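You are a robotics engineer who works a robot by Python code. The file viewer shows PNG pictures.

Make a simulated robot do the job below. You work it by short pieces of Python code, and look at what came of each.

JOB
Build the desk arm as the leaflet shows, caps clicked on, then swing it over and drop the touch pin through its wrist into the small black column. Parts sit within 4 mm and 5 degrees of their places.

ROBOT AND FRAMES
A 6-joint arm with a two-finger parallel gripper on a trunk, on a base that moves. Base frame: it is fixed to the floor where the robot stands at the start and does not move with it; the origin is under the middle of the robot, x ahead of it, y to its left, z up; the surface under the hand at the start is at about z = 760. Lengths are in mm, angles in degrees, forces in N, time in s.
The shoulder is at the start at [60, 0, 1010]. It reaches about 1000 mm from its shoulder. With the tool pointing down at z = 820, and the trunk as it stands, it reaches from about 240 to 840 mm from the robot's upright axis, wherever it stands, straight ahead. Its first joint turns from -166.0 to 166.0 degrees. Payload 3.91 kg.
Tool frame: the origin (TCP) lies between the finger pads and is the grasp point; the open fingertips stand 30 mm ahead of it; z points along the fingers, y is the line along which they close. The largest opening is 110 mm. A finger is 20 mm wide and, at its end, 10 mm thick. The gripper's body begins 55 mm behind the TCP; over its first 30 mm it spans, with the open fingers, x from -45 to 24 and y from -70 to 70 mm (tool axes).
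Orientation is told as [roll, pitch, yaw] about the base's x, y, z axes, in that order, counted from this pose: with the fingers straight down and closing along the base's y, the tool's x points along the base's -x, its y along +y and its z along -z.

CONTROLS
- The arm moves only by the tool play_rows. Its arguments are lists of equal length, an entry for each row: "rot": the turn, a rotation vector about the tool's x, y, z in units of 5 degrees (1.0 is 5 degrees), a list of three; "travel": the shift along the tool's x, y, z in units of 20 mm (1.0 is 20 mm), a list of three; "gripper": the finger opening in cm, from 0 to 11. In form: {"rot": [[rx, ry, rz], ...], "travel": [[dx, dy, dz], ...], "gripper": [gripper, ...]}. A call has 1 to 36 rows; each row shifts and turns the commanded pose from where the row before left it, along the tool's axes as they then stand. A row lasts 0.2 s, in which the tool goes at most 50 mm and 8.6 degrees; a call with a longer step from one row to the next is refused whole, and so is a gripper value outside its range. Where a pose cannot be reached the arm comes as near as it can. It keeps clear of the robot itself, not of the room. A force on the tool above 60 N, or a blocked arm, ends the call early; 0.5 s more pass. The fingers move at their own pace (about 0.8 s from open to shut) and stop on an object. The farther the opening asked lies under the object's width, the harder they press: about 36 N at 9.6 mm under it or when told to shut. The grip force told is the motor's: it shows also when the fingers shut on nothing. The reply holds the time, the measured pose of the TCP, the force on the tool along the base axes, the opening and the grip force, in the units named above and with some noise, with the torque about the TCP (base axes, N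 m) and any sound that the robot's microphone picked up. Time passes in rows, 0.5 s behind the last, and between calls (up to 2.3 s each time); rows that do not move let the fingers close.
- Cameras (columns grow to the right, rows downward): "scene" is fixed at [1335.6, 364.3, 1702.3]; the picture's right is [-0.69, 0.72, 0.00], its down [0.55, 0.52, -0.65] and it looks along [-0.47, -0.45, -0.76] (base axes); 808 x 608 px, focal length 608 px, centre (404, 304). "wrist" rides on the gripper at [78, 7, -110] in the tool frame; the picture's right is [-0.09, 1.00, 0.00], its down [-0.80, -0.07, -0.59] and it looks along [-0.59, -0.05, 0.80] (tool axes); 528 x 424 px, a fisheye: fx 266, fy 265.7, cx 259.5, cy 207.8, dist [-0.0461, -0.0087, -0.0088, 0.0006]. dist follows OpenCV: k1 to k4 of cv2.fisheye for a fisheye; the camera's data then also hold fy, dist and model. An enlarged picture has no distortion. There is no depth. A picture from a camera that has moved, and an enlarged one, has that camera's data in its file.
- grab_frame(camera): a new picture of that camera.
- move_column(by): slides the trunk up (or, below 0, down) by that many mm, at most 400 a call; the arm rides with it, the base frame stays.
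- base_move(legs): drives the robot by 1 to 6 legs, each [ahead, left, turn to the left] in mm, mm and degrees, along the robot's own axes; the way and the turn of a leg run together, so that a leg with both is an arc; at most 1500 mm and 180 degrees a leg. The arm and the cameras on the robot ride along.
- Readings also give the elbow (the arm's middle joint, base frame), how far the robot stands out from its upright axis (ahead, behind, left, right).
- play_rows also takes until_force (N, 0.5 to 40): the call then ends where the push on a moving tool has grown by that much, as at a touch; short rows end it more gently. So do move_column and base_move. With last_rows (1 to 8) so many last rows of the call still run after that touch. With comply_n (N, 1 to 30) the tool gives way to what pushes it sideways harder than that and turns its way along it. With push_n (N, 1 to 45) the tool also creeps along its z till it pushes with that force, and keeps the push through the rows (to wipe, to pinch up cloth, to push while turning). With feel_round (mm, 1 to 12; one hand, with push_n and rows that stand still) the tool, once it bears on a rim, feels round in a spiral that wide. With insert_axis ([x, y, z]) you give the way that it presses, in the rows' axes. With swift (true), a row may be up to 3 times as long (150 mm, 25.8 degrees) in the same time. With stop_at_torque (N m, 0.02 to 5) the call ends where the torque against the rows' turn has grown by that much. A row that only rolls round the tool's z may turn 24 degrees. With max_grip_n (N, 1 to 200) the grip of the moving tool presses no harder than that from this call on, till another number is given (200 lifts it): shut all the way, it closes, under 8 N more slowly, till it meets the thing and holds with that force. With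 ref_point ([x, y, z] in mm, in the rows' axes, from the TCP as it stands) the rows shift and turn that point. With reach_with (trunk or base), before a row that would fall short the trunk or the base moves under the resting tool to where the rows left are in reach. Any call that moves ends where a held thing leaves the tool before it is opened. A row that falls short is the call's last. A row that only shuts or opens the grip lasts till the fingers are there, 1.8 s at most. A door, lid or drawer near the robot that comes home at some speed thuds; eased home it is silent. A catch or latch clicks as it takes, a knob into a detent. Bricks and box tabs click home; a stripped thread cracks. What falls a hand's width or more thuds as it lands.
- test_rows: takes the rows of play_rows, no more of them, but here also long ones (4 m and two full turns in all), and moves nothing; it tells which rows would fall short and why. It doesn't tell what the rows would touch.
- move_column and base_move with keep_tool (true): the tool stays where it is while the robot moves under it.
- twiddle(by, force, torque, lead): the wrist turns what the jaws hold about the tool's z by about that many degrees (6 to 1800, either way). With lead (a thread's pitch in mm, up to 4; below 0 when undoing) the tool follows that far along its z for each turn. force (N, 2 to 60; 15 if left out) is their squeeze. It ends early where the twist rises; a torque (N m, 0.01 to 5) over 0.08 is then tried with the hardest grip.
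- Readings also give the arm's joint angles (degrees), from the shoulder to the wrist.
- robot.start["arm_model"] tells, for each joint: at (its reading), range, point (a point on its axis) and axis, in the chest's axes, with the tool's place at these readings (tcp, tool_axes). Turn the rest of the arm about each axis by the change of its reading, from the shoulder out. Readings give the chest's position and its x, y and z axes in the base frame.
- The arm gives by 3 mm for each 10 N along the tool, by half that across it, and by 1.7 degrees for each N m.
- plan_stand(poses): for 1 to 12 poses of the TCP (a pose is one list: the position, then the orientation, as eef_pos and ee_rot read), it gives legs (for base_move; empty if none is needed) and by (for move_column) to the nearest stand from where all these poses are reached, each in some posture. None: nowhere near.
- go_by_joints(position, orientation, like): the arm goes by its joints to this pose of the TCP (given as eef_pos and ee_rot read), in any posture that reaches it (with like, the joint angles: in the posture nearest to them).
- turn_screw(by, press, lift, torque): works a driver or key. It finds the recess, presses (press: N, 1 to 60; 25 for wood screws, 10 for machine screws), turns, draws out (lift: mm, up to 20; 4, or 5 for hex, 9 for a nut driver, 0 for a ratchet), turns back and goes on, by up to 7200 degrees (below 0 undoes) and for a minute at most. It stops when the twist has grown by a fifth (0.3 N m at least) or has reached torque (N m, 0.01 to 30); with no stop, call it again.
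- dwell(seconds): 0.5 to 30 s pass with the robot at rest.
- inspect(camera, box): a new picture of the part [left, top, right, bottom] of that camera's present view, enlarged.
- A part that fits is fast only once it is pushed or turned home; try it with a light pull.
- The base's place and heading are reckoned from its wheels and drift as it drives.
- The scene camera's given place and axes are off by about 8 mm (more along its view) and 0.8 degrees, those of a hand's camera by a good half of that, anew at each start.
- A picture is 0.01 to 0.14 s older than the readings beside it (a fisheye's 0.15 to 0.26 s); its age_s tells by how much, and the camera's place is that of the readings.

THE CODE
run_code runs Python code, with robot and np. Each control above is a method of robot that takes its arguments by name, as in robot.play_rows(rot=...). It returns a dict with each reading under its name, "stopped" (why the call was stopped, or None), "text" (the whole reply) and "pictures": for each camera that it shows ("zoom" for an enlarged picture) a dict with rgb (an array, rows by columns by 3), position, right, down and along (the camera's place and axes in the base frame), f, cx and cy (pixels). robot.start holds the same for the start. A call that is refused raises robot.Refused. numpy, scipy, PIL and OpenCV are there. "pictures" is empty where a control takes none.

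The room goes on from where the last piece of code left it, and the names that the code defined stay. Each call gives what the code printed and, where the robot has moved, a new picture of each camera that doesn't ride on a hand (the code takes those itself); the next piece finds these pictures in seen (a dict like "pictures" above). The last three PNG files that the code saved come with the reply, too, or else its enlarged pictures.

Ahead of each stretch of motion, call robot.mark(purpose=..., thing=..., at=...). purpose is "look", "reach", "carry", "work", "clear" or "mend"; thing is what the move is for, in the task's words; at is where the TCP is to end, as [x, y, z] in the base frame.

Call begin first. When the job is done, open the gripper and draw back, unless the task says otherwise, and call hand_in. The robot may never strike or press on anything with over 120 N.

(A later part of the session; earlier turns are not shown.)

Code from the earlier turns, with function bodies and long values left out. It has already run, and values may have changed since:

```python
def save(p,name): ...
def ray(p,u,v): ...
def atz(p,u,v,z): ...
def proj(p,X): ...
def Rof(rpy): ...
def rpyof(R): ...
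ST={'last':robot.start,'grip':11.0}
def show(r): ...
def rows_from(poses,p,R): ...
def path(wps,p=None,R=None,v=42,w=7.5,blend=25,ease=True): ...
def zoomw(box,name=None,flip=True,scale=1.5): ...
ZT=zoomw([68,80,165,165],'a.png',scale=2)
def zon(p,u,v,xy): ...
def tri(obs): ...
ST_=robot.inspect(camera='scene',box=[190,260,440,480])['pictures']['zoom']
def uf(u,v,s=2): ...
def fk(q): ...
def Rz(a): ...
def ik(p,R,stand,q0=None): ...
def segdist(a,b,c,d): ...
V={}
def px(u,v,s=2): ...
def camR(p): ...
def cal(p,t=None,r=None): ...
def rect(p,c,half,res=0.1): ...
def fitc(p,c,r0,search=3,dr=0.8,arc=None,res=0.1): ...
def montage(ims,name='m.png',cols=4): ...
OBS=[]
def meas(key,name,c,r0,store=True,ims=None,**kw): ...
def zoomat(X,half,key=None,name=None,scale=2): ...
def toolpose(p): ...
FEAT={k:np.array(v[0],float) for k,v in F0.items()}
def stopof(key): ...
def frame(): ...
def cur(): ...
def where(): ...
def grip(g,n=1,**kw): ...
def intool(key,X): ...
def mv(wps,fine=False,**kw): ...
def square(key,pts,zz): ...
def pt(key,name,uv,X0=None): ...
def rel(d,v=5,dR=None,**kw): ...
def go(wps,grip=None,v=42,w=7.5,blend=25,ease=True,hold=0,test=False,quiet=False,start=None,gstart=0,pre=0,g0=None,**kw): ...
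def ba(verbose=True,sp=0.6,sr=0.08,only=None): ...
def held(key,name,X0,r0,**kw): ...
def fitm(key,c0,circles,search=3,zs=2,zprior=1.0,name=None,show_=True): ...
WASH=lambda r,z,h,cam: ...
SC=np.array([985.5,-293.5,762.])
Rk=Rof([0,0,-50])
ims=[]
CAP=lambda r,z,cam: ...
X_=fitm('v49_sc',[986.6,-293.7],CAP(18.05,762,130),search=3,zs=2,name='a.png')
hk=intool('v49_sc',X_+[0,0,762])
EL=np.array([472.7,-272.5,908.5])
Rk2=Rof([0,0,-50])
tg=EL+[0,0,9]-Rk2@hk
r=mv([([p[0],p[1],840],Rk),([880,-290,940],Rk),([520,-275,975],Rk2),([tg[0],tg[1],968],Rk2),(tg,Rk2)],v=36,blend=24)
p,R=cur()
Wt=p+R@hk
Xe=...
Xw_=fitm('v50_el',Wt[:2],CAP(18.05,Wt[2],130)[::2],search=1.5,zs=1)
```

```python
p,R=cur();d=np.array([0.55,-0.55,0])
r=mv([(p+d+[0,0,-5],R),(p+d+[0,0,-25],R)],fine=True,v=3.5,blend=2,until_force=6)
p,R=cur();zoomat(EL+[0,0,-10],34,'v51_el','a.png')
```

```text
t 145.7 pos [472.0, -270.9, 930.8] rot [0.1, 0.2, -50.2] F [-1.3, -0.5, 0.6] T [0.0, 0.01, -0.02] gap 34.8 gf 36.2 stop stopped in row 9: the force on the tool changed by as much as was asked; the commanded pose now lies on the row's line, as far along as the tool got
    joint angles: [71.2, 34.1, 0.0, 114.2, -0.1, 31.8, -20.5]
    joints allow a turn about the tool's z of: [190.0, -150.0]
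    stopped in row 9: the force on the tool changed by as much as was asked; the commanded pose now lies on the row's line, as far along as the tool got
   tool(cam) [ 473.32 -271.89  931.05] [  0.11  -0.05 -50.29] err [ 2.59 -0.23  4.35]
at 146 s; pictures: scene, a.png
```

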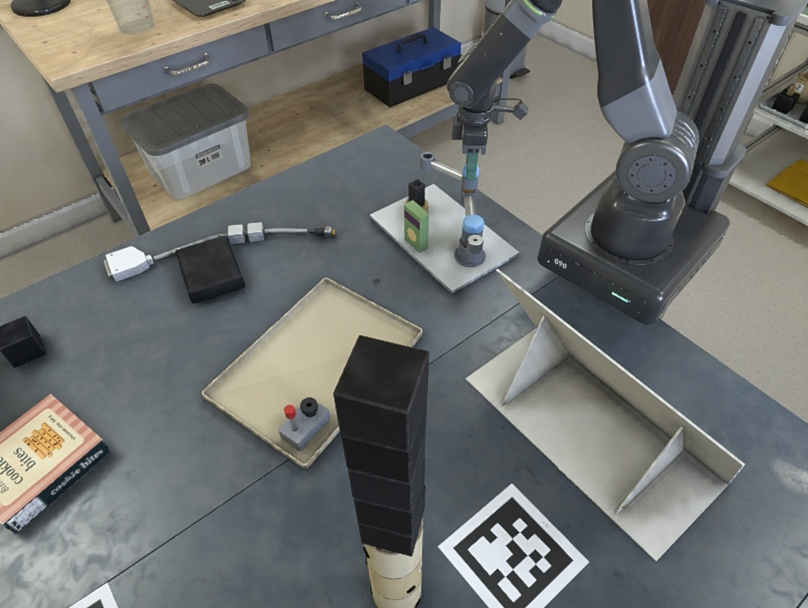

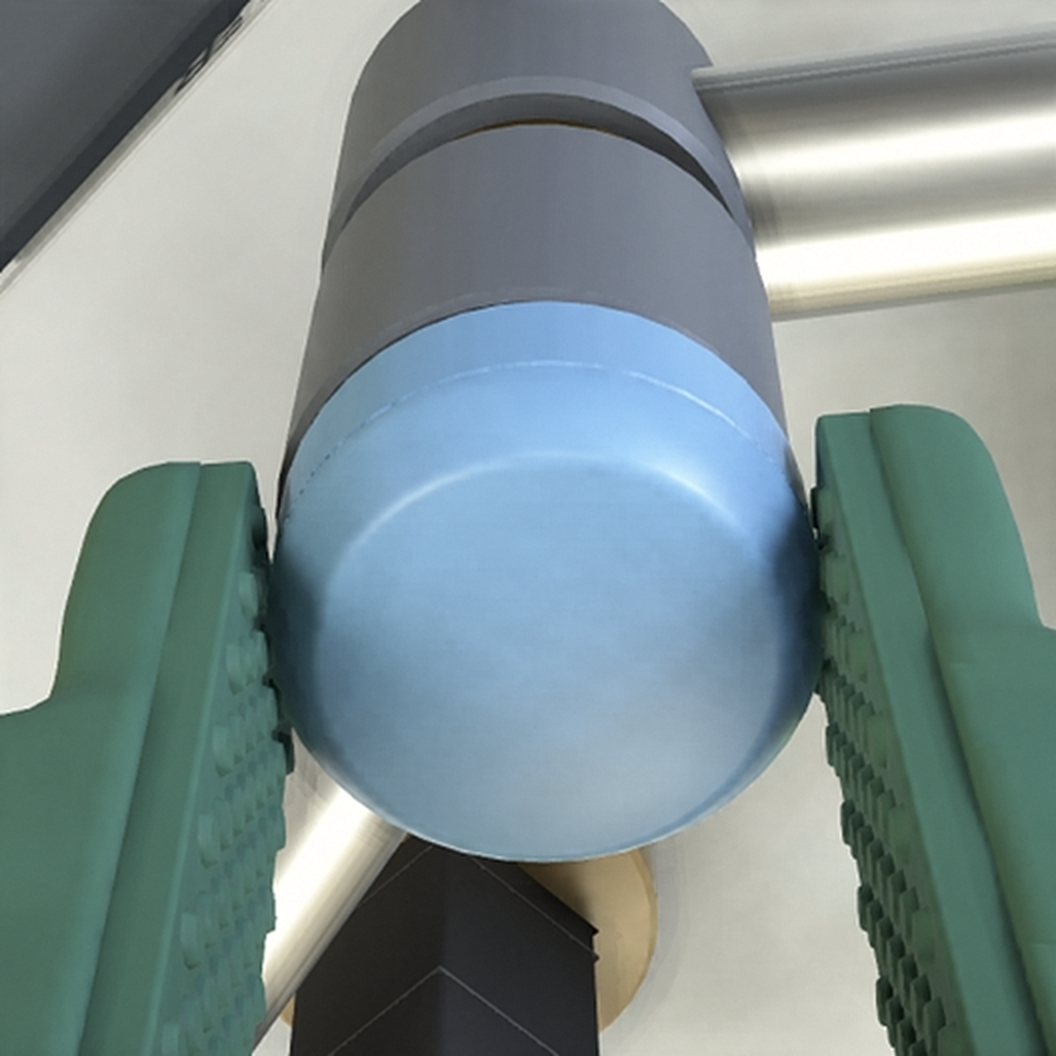

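```python
robot.mark(purpose='work',thing='small cap',at=[p[0],p[1],928])
tot=0
for step in (7,2.5,2.5):
    r=rel([0,0,-step],v=1.6,ease=False,until_force=24);tot+=step
    if 'snap' in r['text'] or 'click' in r['text'] or r['stopped'] or r['ft_force'][2]>26: break
print(tot)
p,R=cur();zoomat(EL+[0,0,-10],34,'v52_el','a.png')
```

```text
t 146.9 pos [472.5, -271.2, 931.5] rot [-0.1, 0.0, -50.2] F [-5.9, -4.7, 12.5] T [-0.04, 0.01, -0.04] gap 34.8 gf 35.6 stop None
    joint angles: [71.2, 34.4, 0.0, 114.4, -0.3, 31.2, -20.4]
    joints allow a turn about the tool's z of: [190.0, -150.0]
    heard: snap
   tool(cam) [ 472.81 -271.01  929.54] [ -0.04  -0.03 -50.25] err [-0.51  0.88  5.49]
7
at 147 s; pictures: scene, a.png
```

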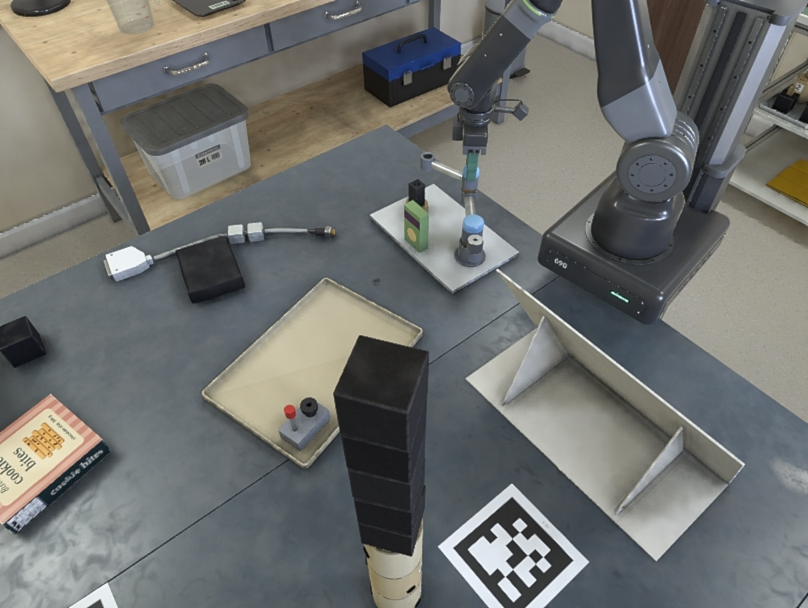

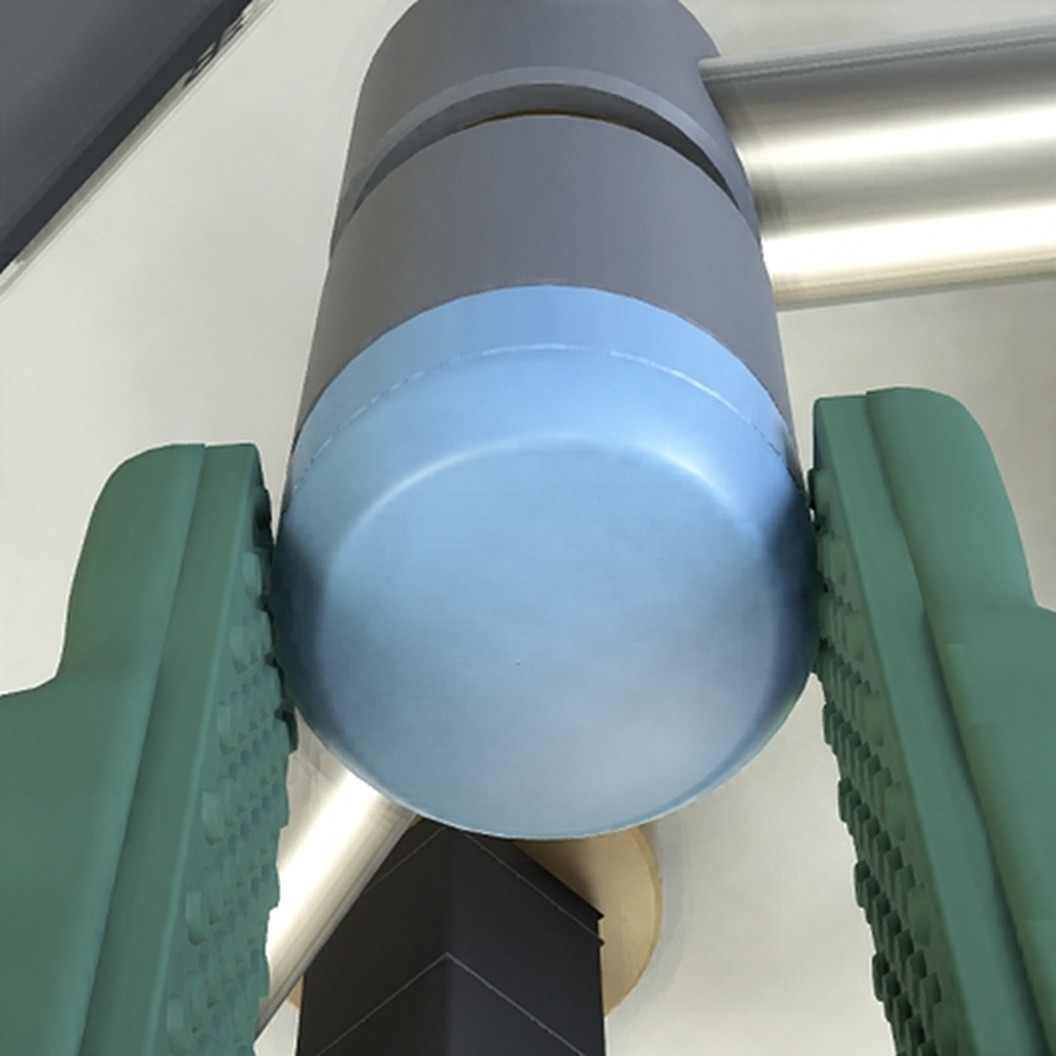

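```python
r=rel([-0.5,-0.4,9],v=3.2,hold=2)
p,R=cur();zoomat(EL+[0,0,-10],34,'v53_el','a.png')
```

```text
t 148.4 pos [473.9, -270.6, 930.7] rot [0.0, 0.2, -50.1] F [-0.4, 2.0, -2.5] T [-0.08, 0.08, 0.06] gap 34.8 gf 36.4 stop None
    mean force: [-0.16, 0.89, -2.08]
    joint angles: [71.1, 34.0, 0.0, 114.3, -0.4, 31.8, -20.3]
    joints allow a turn about the tool's z of: [190.0, -150.0]
   tool(cam) [ 472.56 -270.34  931.88] [ -0.12   0.1  -50.15] err [ 0.25  1.07 -6.66]
at 148 s; pictures: scene, a.png
```

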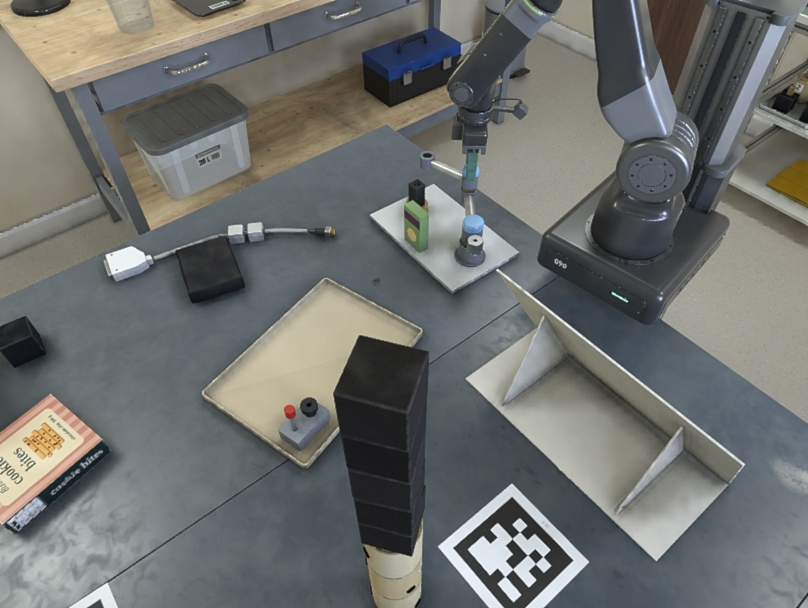

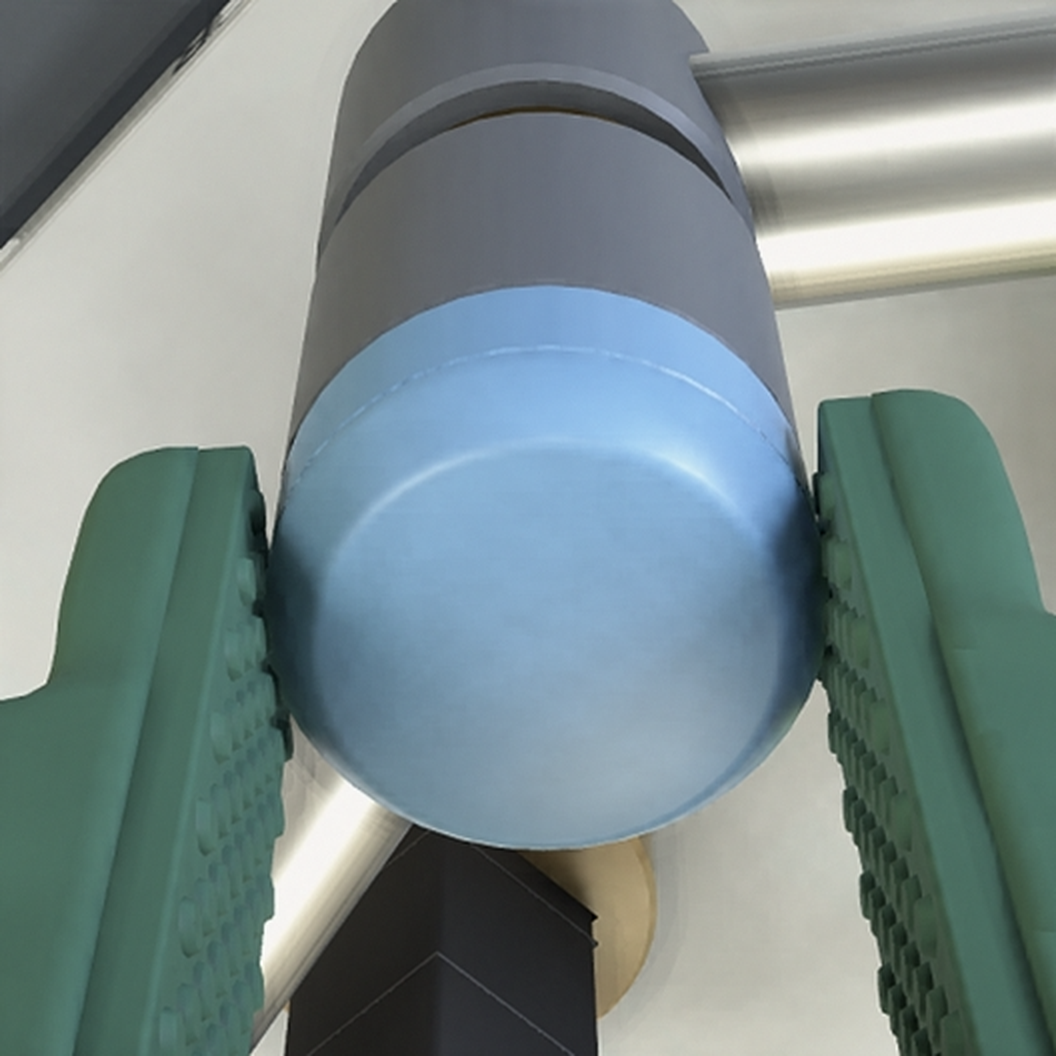

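```python
p,R=cur();ST['cmd']=None
robot.mark(purpose='clear',thing='small cap',at=[p[0],p[1],965])
r=mv([([p[0],p[1],965],R)],grip=4.8,pre=1,v=30)
zoomat(EL+[0,0,-15],36,'v54_el','a.png');zoomat([482,-386,885],36,'v54_wr','b.png')
# scene camera moved into the present frame by the parts seen in both
sh=np.mean([FEAT[n]-tri([(ST_,*T0),(ZT,*uf(*T1))])[0] for n,T0,T1 in (('bw',(348,329),(235,341)),('epin',(440,316),(111,240)),('wt',(185,348),(240,224)))],0)
Sx=dict(ST_);Sx['position']=ST_['position']+sh;c=cal(V['v4_pin'])
for n,a,b in (('bush',(386,399),(334,851)),('pintop',(333,409),(434,989)),('pinhole',(348,467),(321,929)),('epin',(440,316),(376,680))): print(n,tri([(Sx,*a),(c,*px(*b))]))
```

```text
t 150.0 pos [472.0, -271.4, 966.0] rot [0.1, 0.3, -50.1] F [-0.1, 0.5, -0.5] T [0.0, 0.03, -0.01] gap 48.1 gf 0.0 stop None
    joint angles: [71.2, 28.9, 0.0, 113.1, -0.3, 38.2, -20.4]
    joints allow a turn about the tool's z of: [190.0, -150.0]
   tool(cam) [ 471.6  -271.09  965.53] [ -0.13   0.21 -50.15] err [-0.97 -0.75  0.53]
bush (array([1063.08, -133.93,  810.68]), [0.4, 0.4])
pintop (array([1102.66, -128.68,  852.49]), [1.4, 1.4])
pinhole (array([1103.43, -127.71,  787.02]), [1.2, 1.2])
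epin (array([1011.23, -138.13,  841.01]), [0.2, 0.2])
at 150 s; pictures: scene, a.png, b.png
```

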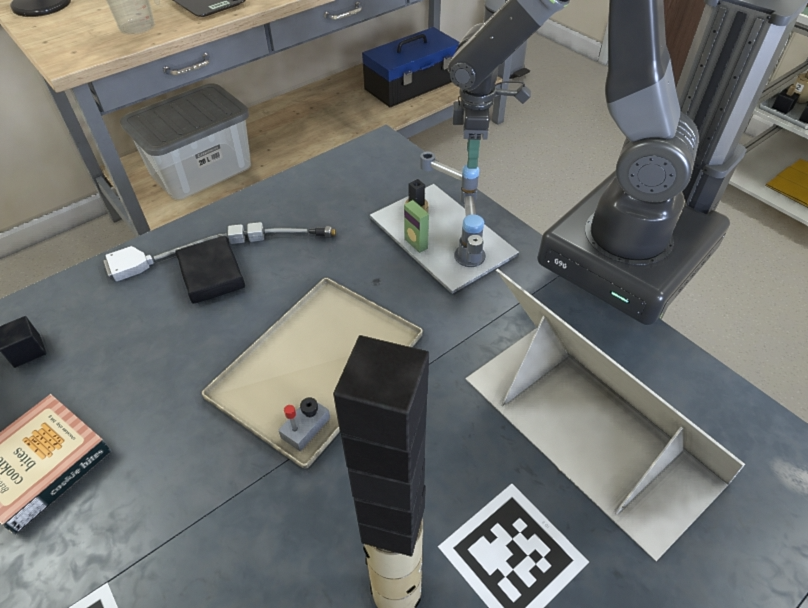

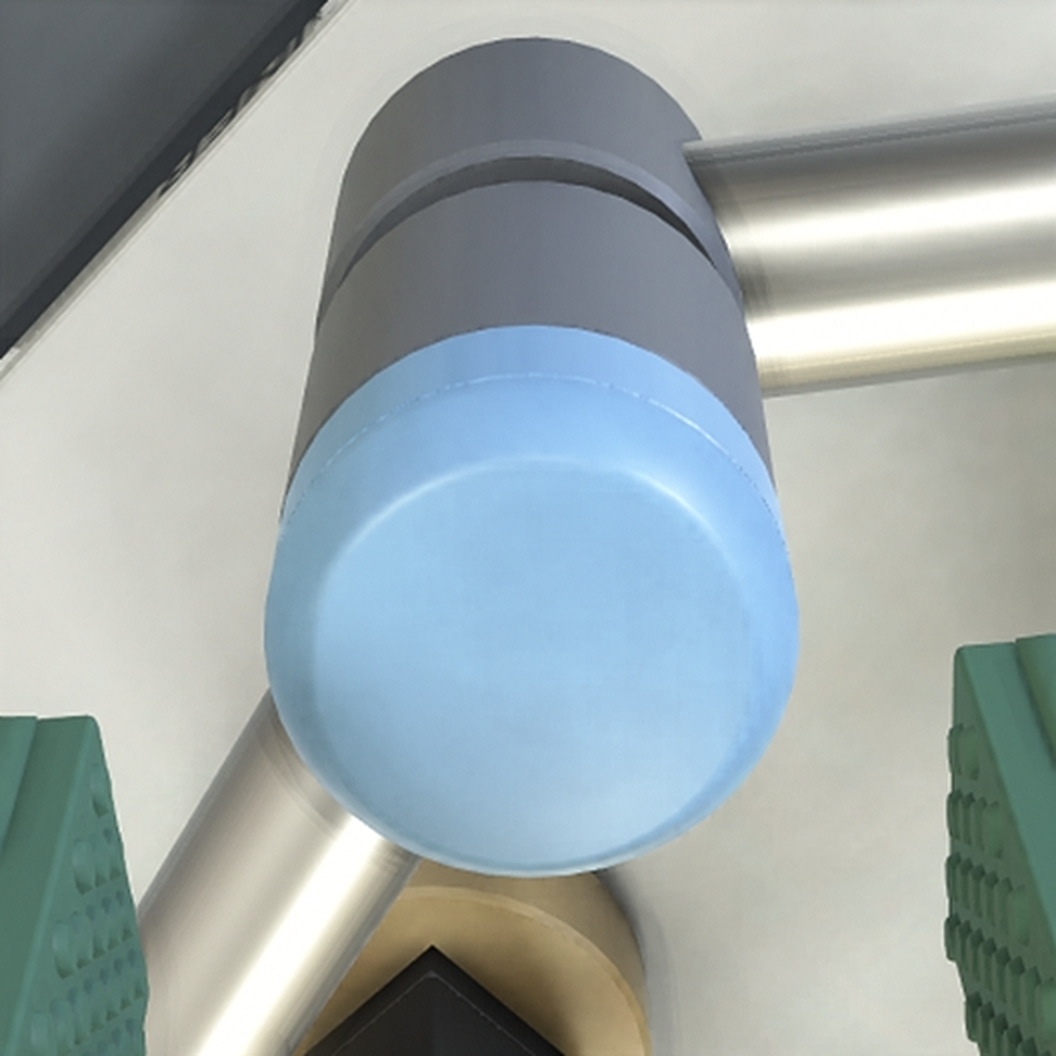

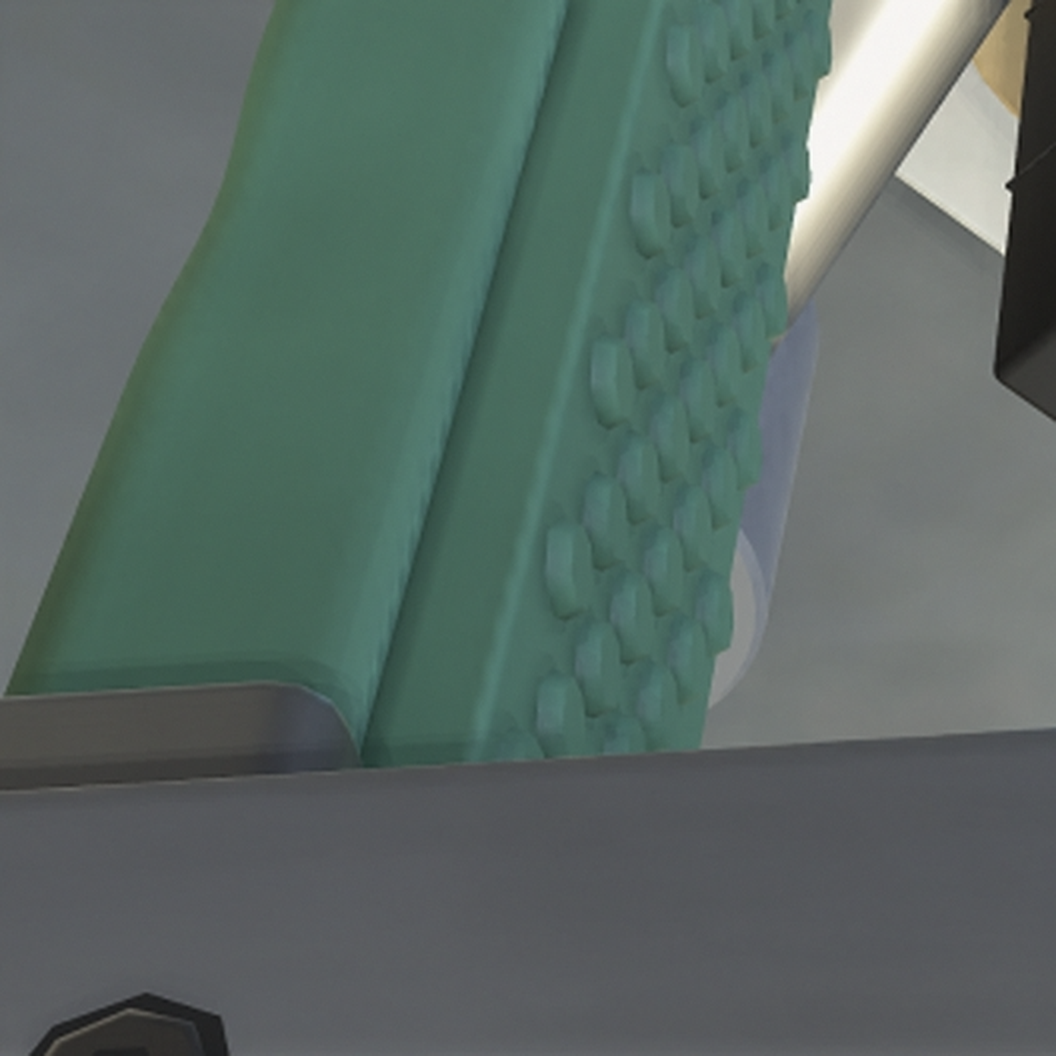

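```python
p,R=cur();BU=np.array([1062.5,-134.5,812.]);Rb=Rof([0,0,-5])
robot.mark(purpose='reach',thing='black bush',at=[BU[0],BU[1],882])
r=mv([([p[0]+60,p[1]+5,968],Rof([0,0,-46])),([800,-205,955],Rof([0,0,-22])),([BU[0]-35,BU[1]-8,915],Rb),([BU[0],BU[1],882],Rb)],blend=40,grip=4.6)
zoomat(BU+[0,0,-5],30,'v55_bu','a.png');zoomat([1102,-129,835],36,'v55_pin','b.png')
ims=[];Xb,rb=meas('v55_bu','bush',BU,15,ims=ims,dr=1.5,search=4);meas('v55_pin','pin',[1102,-129,853],8.5,ims=ims,dr=1.2,search=5)
meas('v4_pin','bush',BU,15,ims=ims,dr=1.5,search=4);meas('v4_pin','pin',[1102,-129,853],8.5,ims=ims,dr=1.2,search=5)
montage(ims)
```

```text
t 154.5 pos [1064.4, -134.5, 883.4] rot [0.2, -0.2, -5.1] F [-0.3, 0.7, -0.7] T [0.03, -0.01, 0.01] gap 45.9 gf 0.0 stop None
    joint angles: [13.2, 66.6, 0.0, 50.8, 0.1, 62.2, -7.8]
    joints allow a turn about the tool's z of: [180.0, -160.0]
   tool(cam) [1064.   -134.7   884.09] [ 0.16 -0.3  -5.07] err [ 1.5  -0.2   2.09]
v55_bu    bush     [1062.79 -135.83  812.  ] r 15.25 res 0.01
v55_pin   pin      [1102.47 -130.06  853.  ] r 9.04 res 0.08
v4_pin    bush     [1063.74 -135.09  812.  ] r 15.05 res 0.06
v4_pin    pin      [1103.54 -129.89  853.  ] r 8.78 res 0.13
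at 155 s; pictures: scene, a.png, b.png, m.png
```

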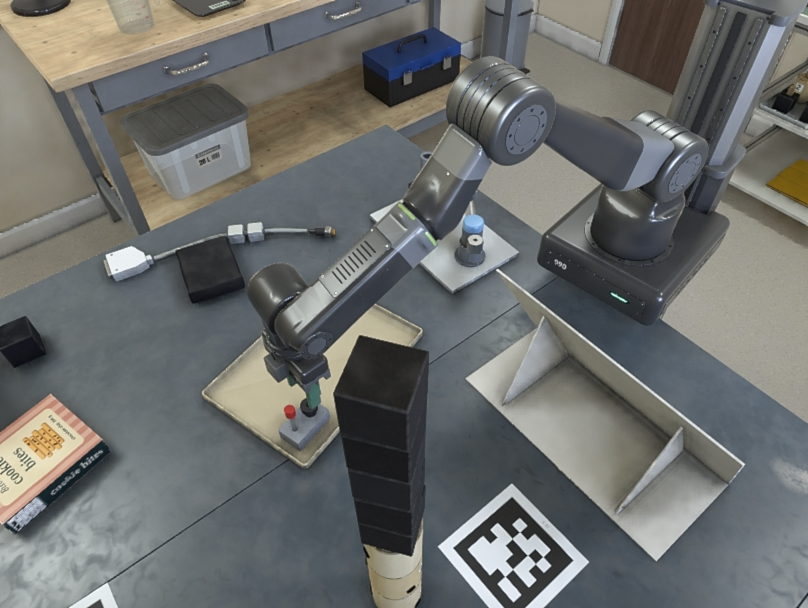

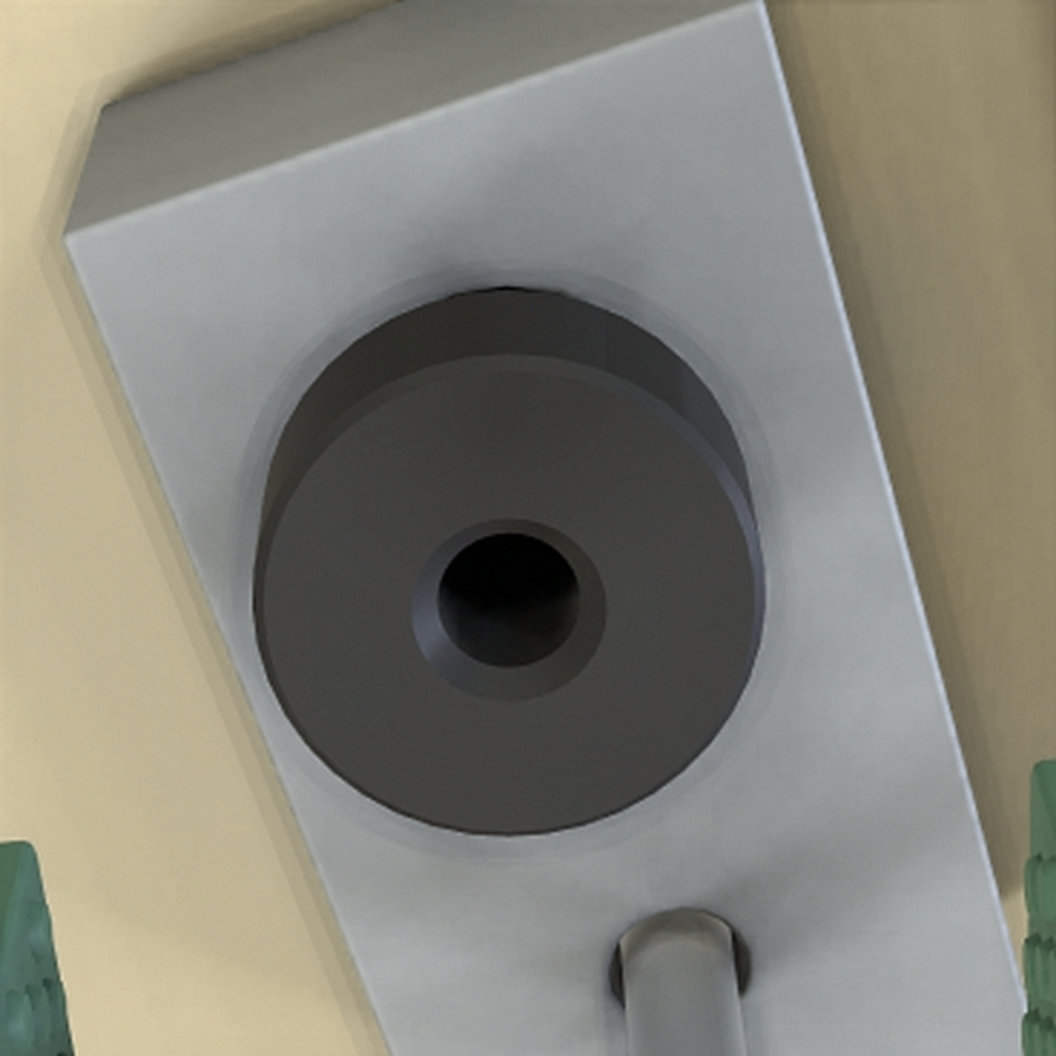

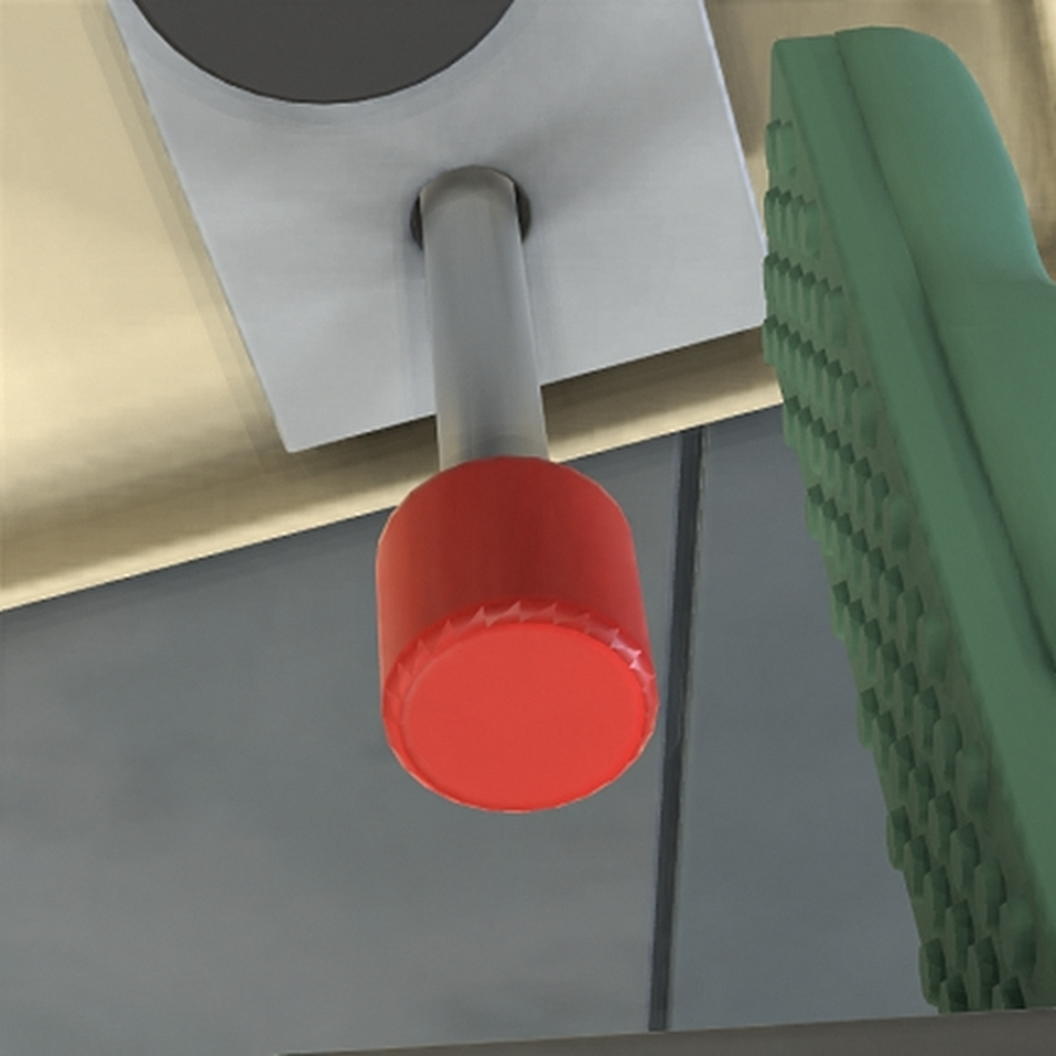

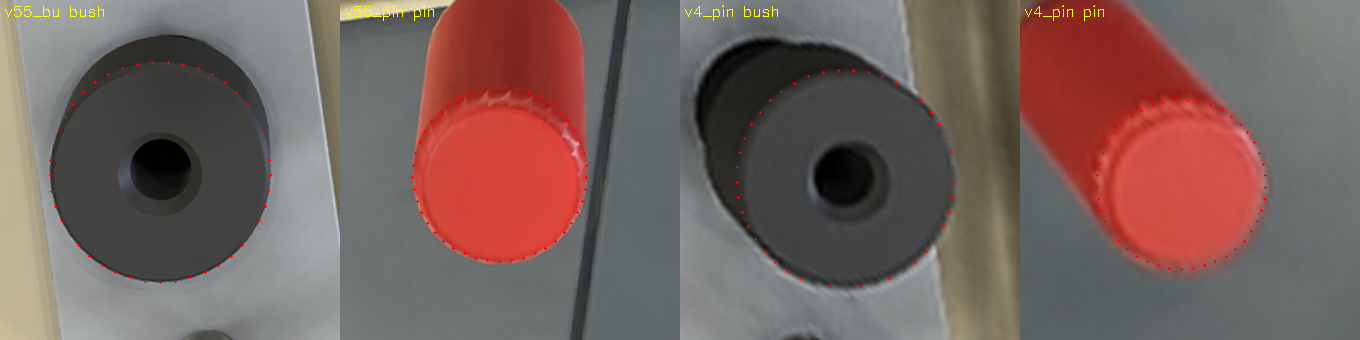

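```python
OBS[:]=[o for o in OBS if o[1] not in('bush','pin')]
X_=fitm('v55_bu',[1062,-135.7],WASH(15,814,5.7,175),search=2,zs=2.5);print(X_)
zt=814+X_[2]
for h in (10,12,14): print(h,fitm('v55_bu',X_[:2],[(15,zt-h,(115,235))],search=1.5,zs=0,show_=False))
```

```text
v55_bu -2.5:0.750(1063.8,-136.0) -2.0:0.744(1063.7,-135.8) -1.5:0.738(1063.4,-135.8) -1.0:0.726(1063.2,-135.8) -0.5:0.802(1062.1,-135.8) +0.0:0.881(1061.9,-135.7) +0.5:0.943(1061.7,-135.6) +1.0:0.984(1061.5,-135.6) +1.5:1.000(1061.2,-135.6) +2.0:0.981(1061.0,-135.5) +2.5:0.967(1061.0,-135.5)
[1061.25 -135.6     1.5 ]
10 [1061.05 -135.55    0.  ]
12 [1061.7  -135.65    0.  ]
14 [1062.25 -135.75    0.  ]
at 155 s; pictures: none, as the robot has not moved
```

```python
robot.mark(purpose='reach',thing='black bush',at=[1061.3,-135.6,835])
r=mv([([1061.3,-135.6,860],Rb),([1061.3,-135.6,834.5],Rb)],fine=True,v=20,grip=4.0)
r=grip(0,n=2);p,R=where()
zoomat(BU+[0,0,-8],34,'v56_bu')
X_=fitm('v56_bu',[1061.3,-135.6],WASH(15,815,5.7,175),search=3,zs=2.5,name='a.png');hb_=intool('v56_bu',X_+[0,0,815]);print(X_,hb_)
assert 27<r['finger_gap']<31
z=robot.inspect(camera='scene',box=[400,140,520,260]);ZS=z['pictures']['zoom'];save(ZS,'b.png')
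```

```text
t 155.7 pos [1060.2, -134.9, 834.7] rot [-0.3, 0.3, -5.0] F [-0.2, 1.0, 0.3] T [-0.05, 0.01, 0.01] gap 40.4 gf 0.0 stop None
    joint angles: [13.2, 70.8, 0.0, 51.0, -0.3, 58.3, -7.6]
    joints allow a turn about the tool's z of: [180.0, -160.0]
   tool(cam) [1060.92 -134.93  835.6 ] [-0.3   0.18 -5.01] err [-0.38  0.67  1.1 ]
t 156.9 pos [1060.4, -134.8, 834.5] rot [-0.2, 0.4, -5.0] F [-0.6, 1.2, -0.2] T [0.02, -0.01, 0.02] gap 27.8 gf 35.8 stop None
    mean force: [0.12, -0.12, -0.3]
    joint angles: [13.2, 70.8, 0.0, 50.9, -0.3, 58.4, -7.6]
    joints allow a turn about the tool's z of: [180.0, -160.0]
   tool(cam) [1061.11 -134.84  835.41] [-0.26  0.24 -5.  ]
v56_bu -2.5:0.687(1064.3,-135.2) -2.0:0.718(1064.0,-135.2) -1.5:0.758(1063.8,-135.2) -1.0:0.832(1063.5,-135.2) -0.5:0.905(1063.2,-135.2) +0.0:0.957(1063.0,-135.2) +0.5:0.996(1062.7,-135.2) +1.0:1.000(1062.4,-135.1) +1.5:0.973(1062.1,-135.1) +2.0:0.932(1061.8,-135.2) +2.5:0.872(1061.5,-135.1)
[1062.4 -135.1    1. ] [-1.39 -0.06 19.4 ]
at 157 s; pictures: scene, a.png, b.png
```

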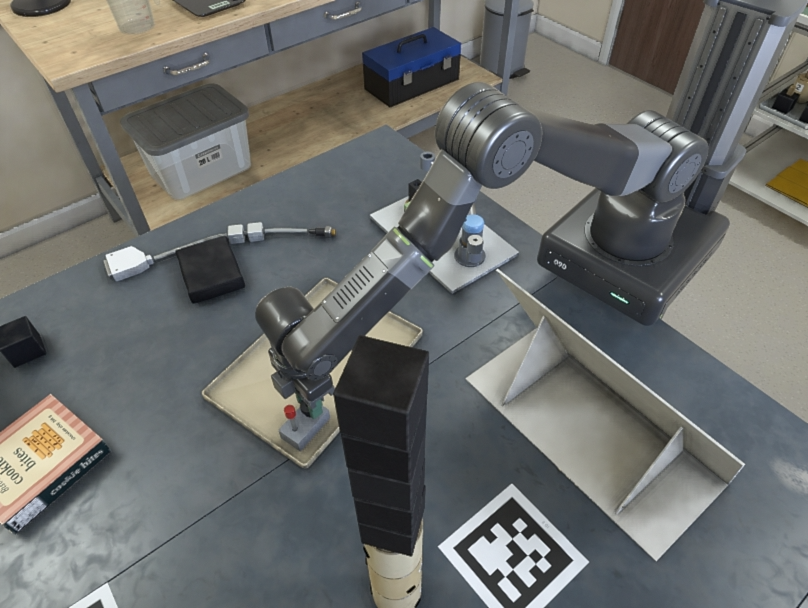

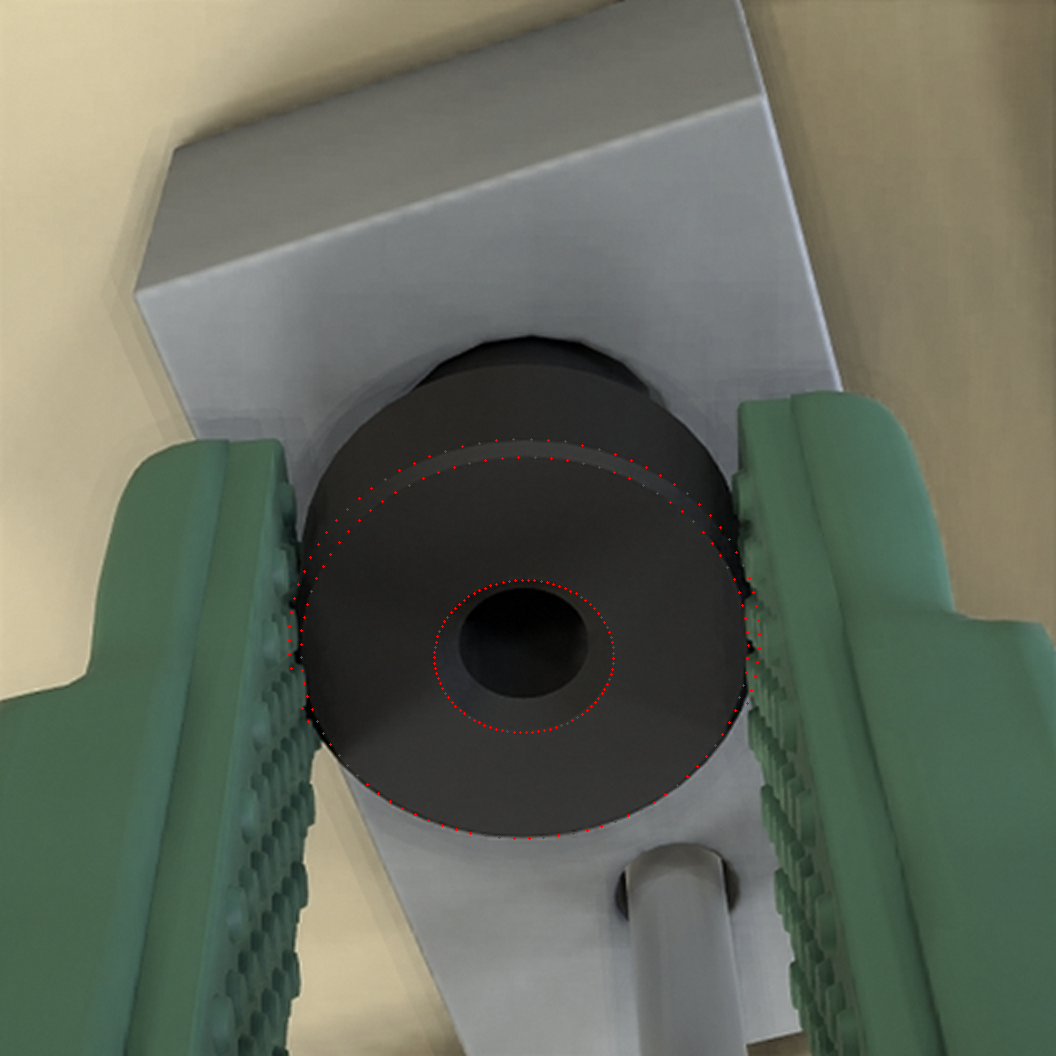

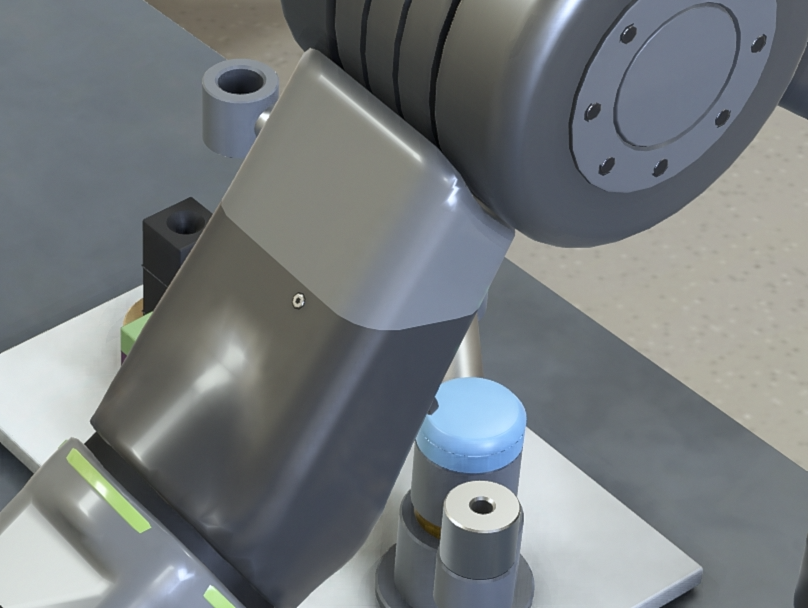

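```python
p,R=cur();WR=np.array([482.6,-387.3,895.]);Rb2=Rof([0,0.15,-15])
tg=WR+[0,0,12]-Rb2@(hb_+[0,0,52]);print(tg)
robot.mark(purpose='carry',thing='black bush',at=[tg[0],tg[1],926])
r=mv([([p[0],p[1],872],R)],fine=True,v=16,ease=False,quiet=True) if False else None
wps=[([p[0],p[1],895],R),([960,-180,975],Rof([0,0.1,-7])),([540,-362,1000],Rb2),([tg[0],tg[1],995],Rb2),(tg,Rb2)]
ST['cmd']=(p,R)
# slower rows for the draw out of the holder, in the same call
poses=[(p+[0,0,h],R) for h in (4,12,24,40)]+path([([p[0]-2,p[1]-1,900],R)]+wps[1:],p+[0,0,40],R,v=36,blend=20)
rot,tr=rows_from(poses,p,R)
r=robot.play_rows(rot=rot,travel=tr,gripper=[0]*len(rot));ST['last']=r;show(r);ST['cmd']=None
p,R=where();zoomat(WR+[0,0,25],42,'v57_wr','a.png');zoomat([531,-373.5,825],45,'v57_col','b.png')
z=robot.inspect(camera='scene',box=[385,110,505,230]);ZS=z['pictures']['zoom'];save(ZS,'c.png')
```

```text
[ 481.45 -386.93  978.41]
t 162.8 pos [482.7, -388.8, 976.2] rot [0.1, 0.0, -14.8] F [0.6, -0.4, -0.2] T [0.0, 0.01, 0.0] gap 27.8 gf 36.1 stop None
    joint angles: [74.9, 37.8, 0.0, 93.0, 0.1, 49.2, -59.8]
    joints allow a turn about the tool's z of: [230.0, -110.0]
   tool(cam) [ 481.96 -389.15  975.33] [  0.08  -0.11 -14.92]
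at 163 s; pictures: scene, a.png, b.png, c.png
```

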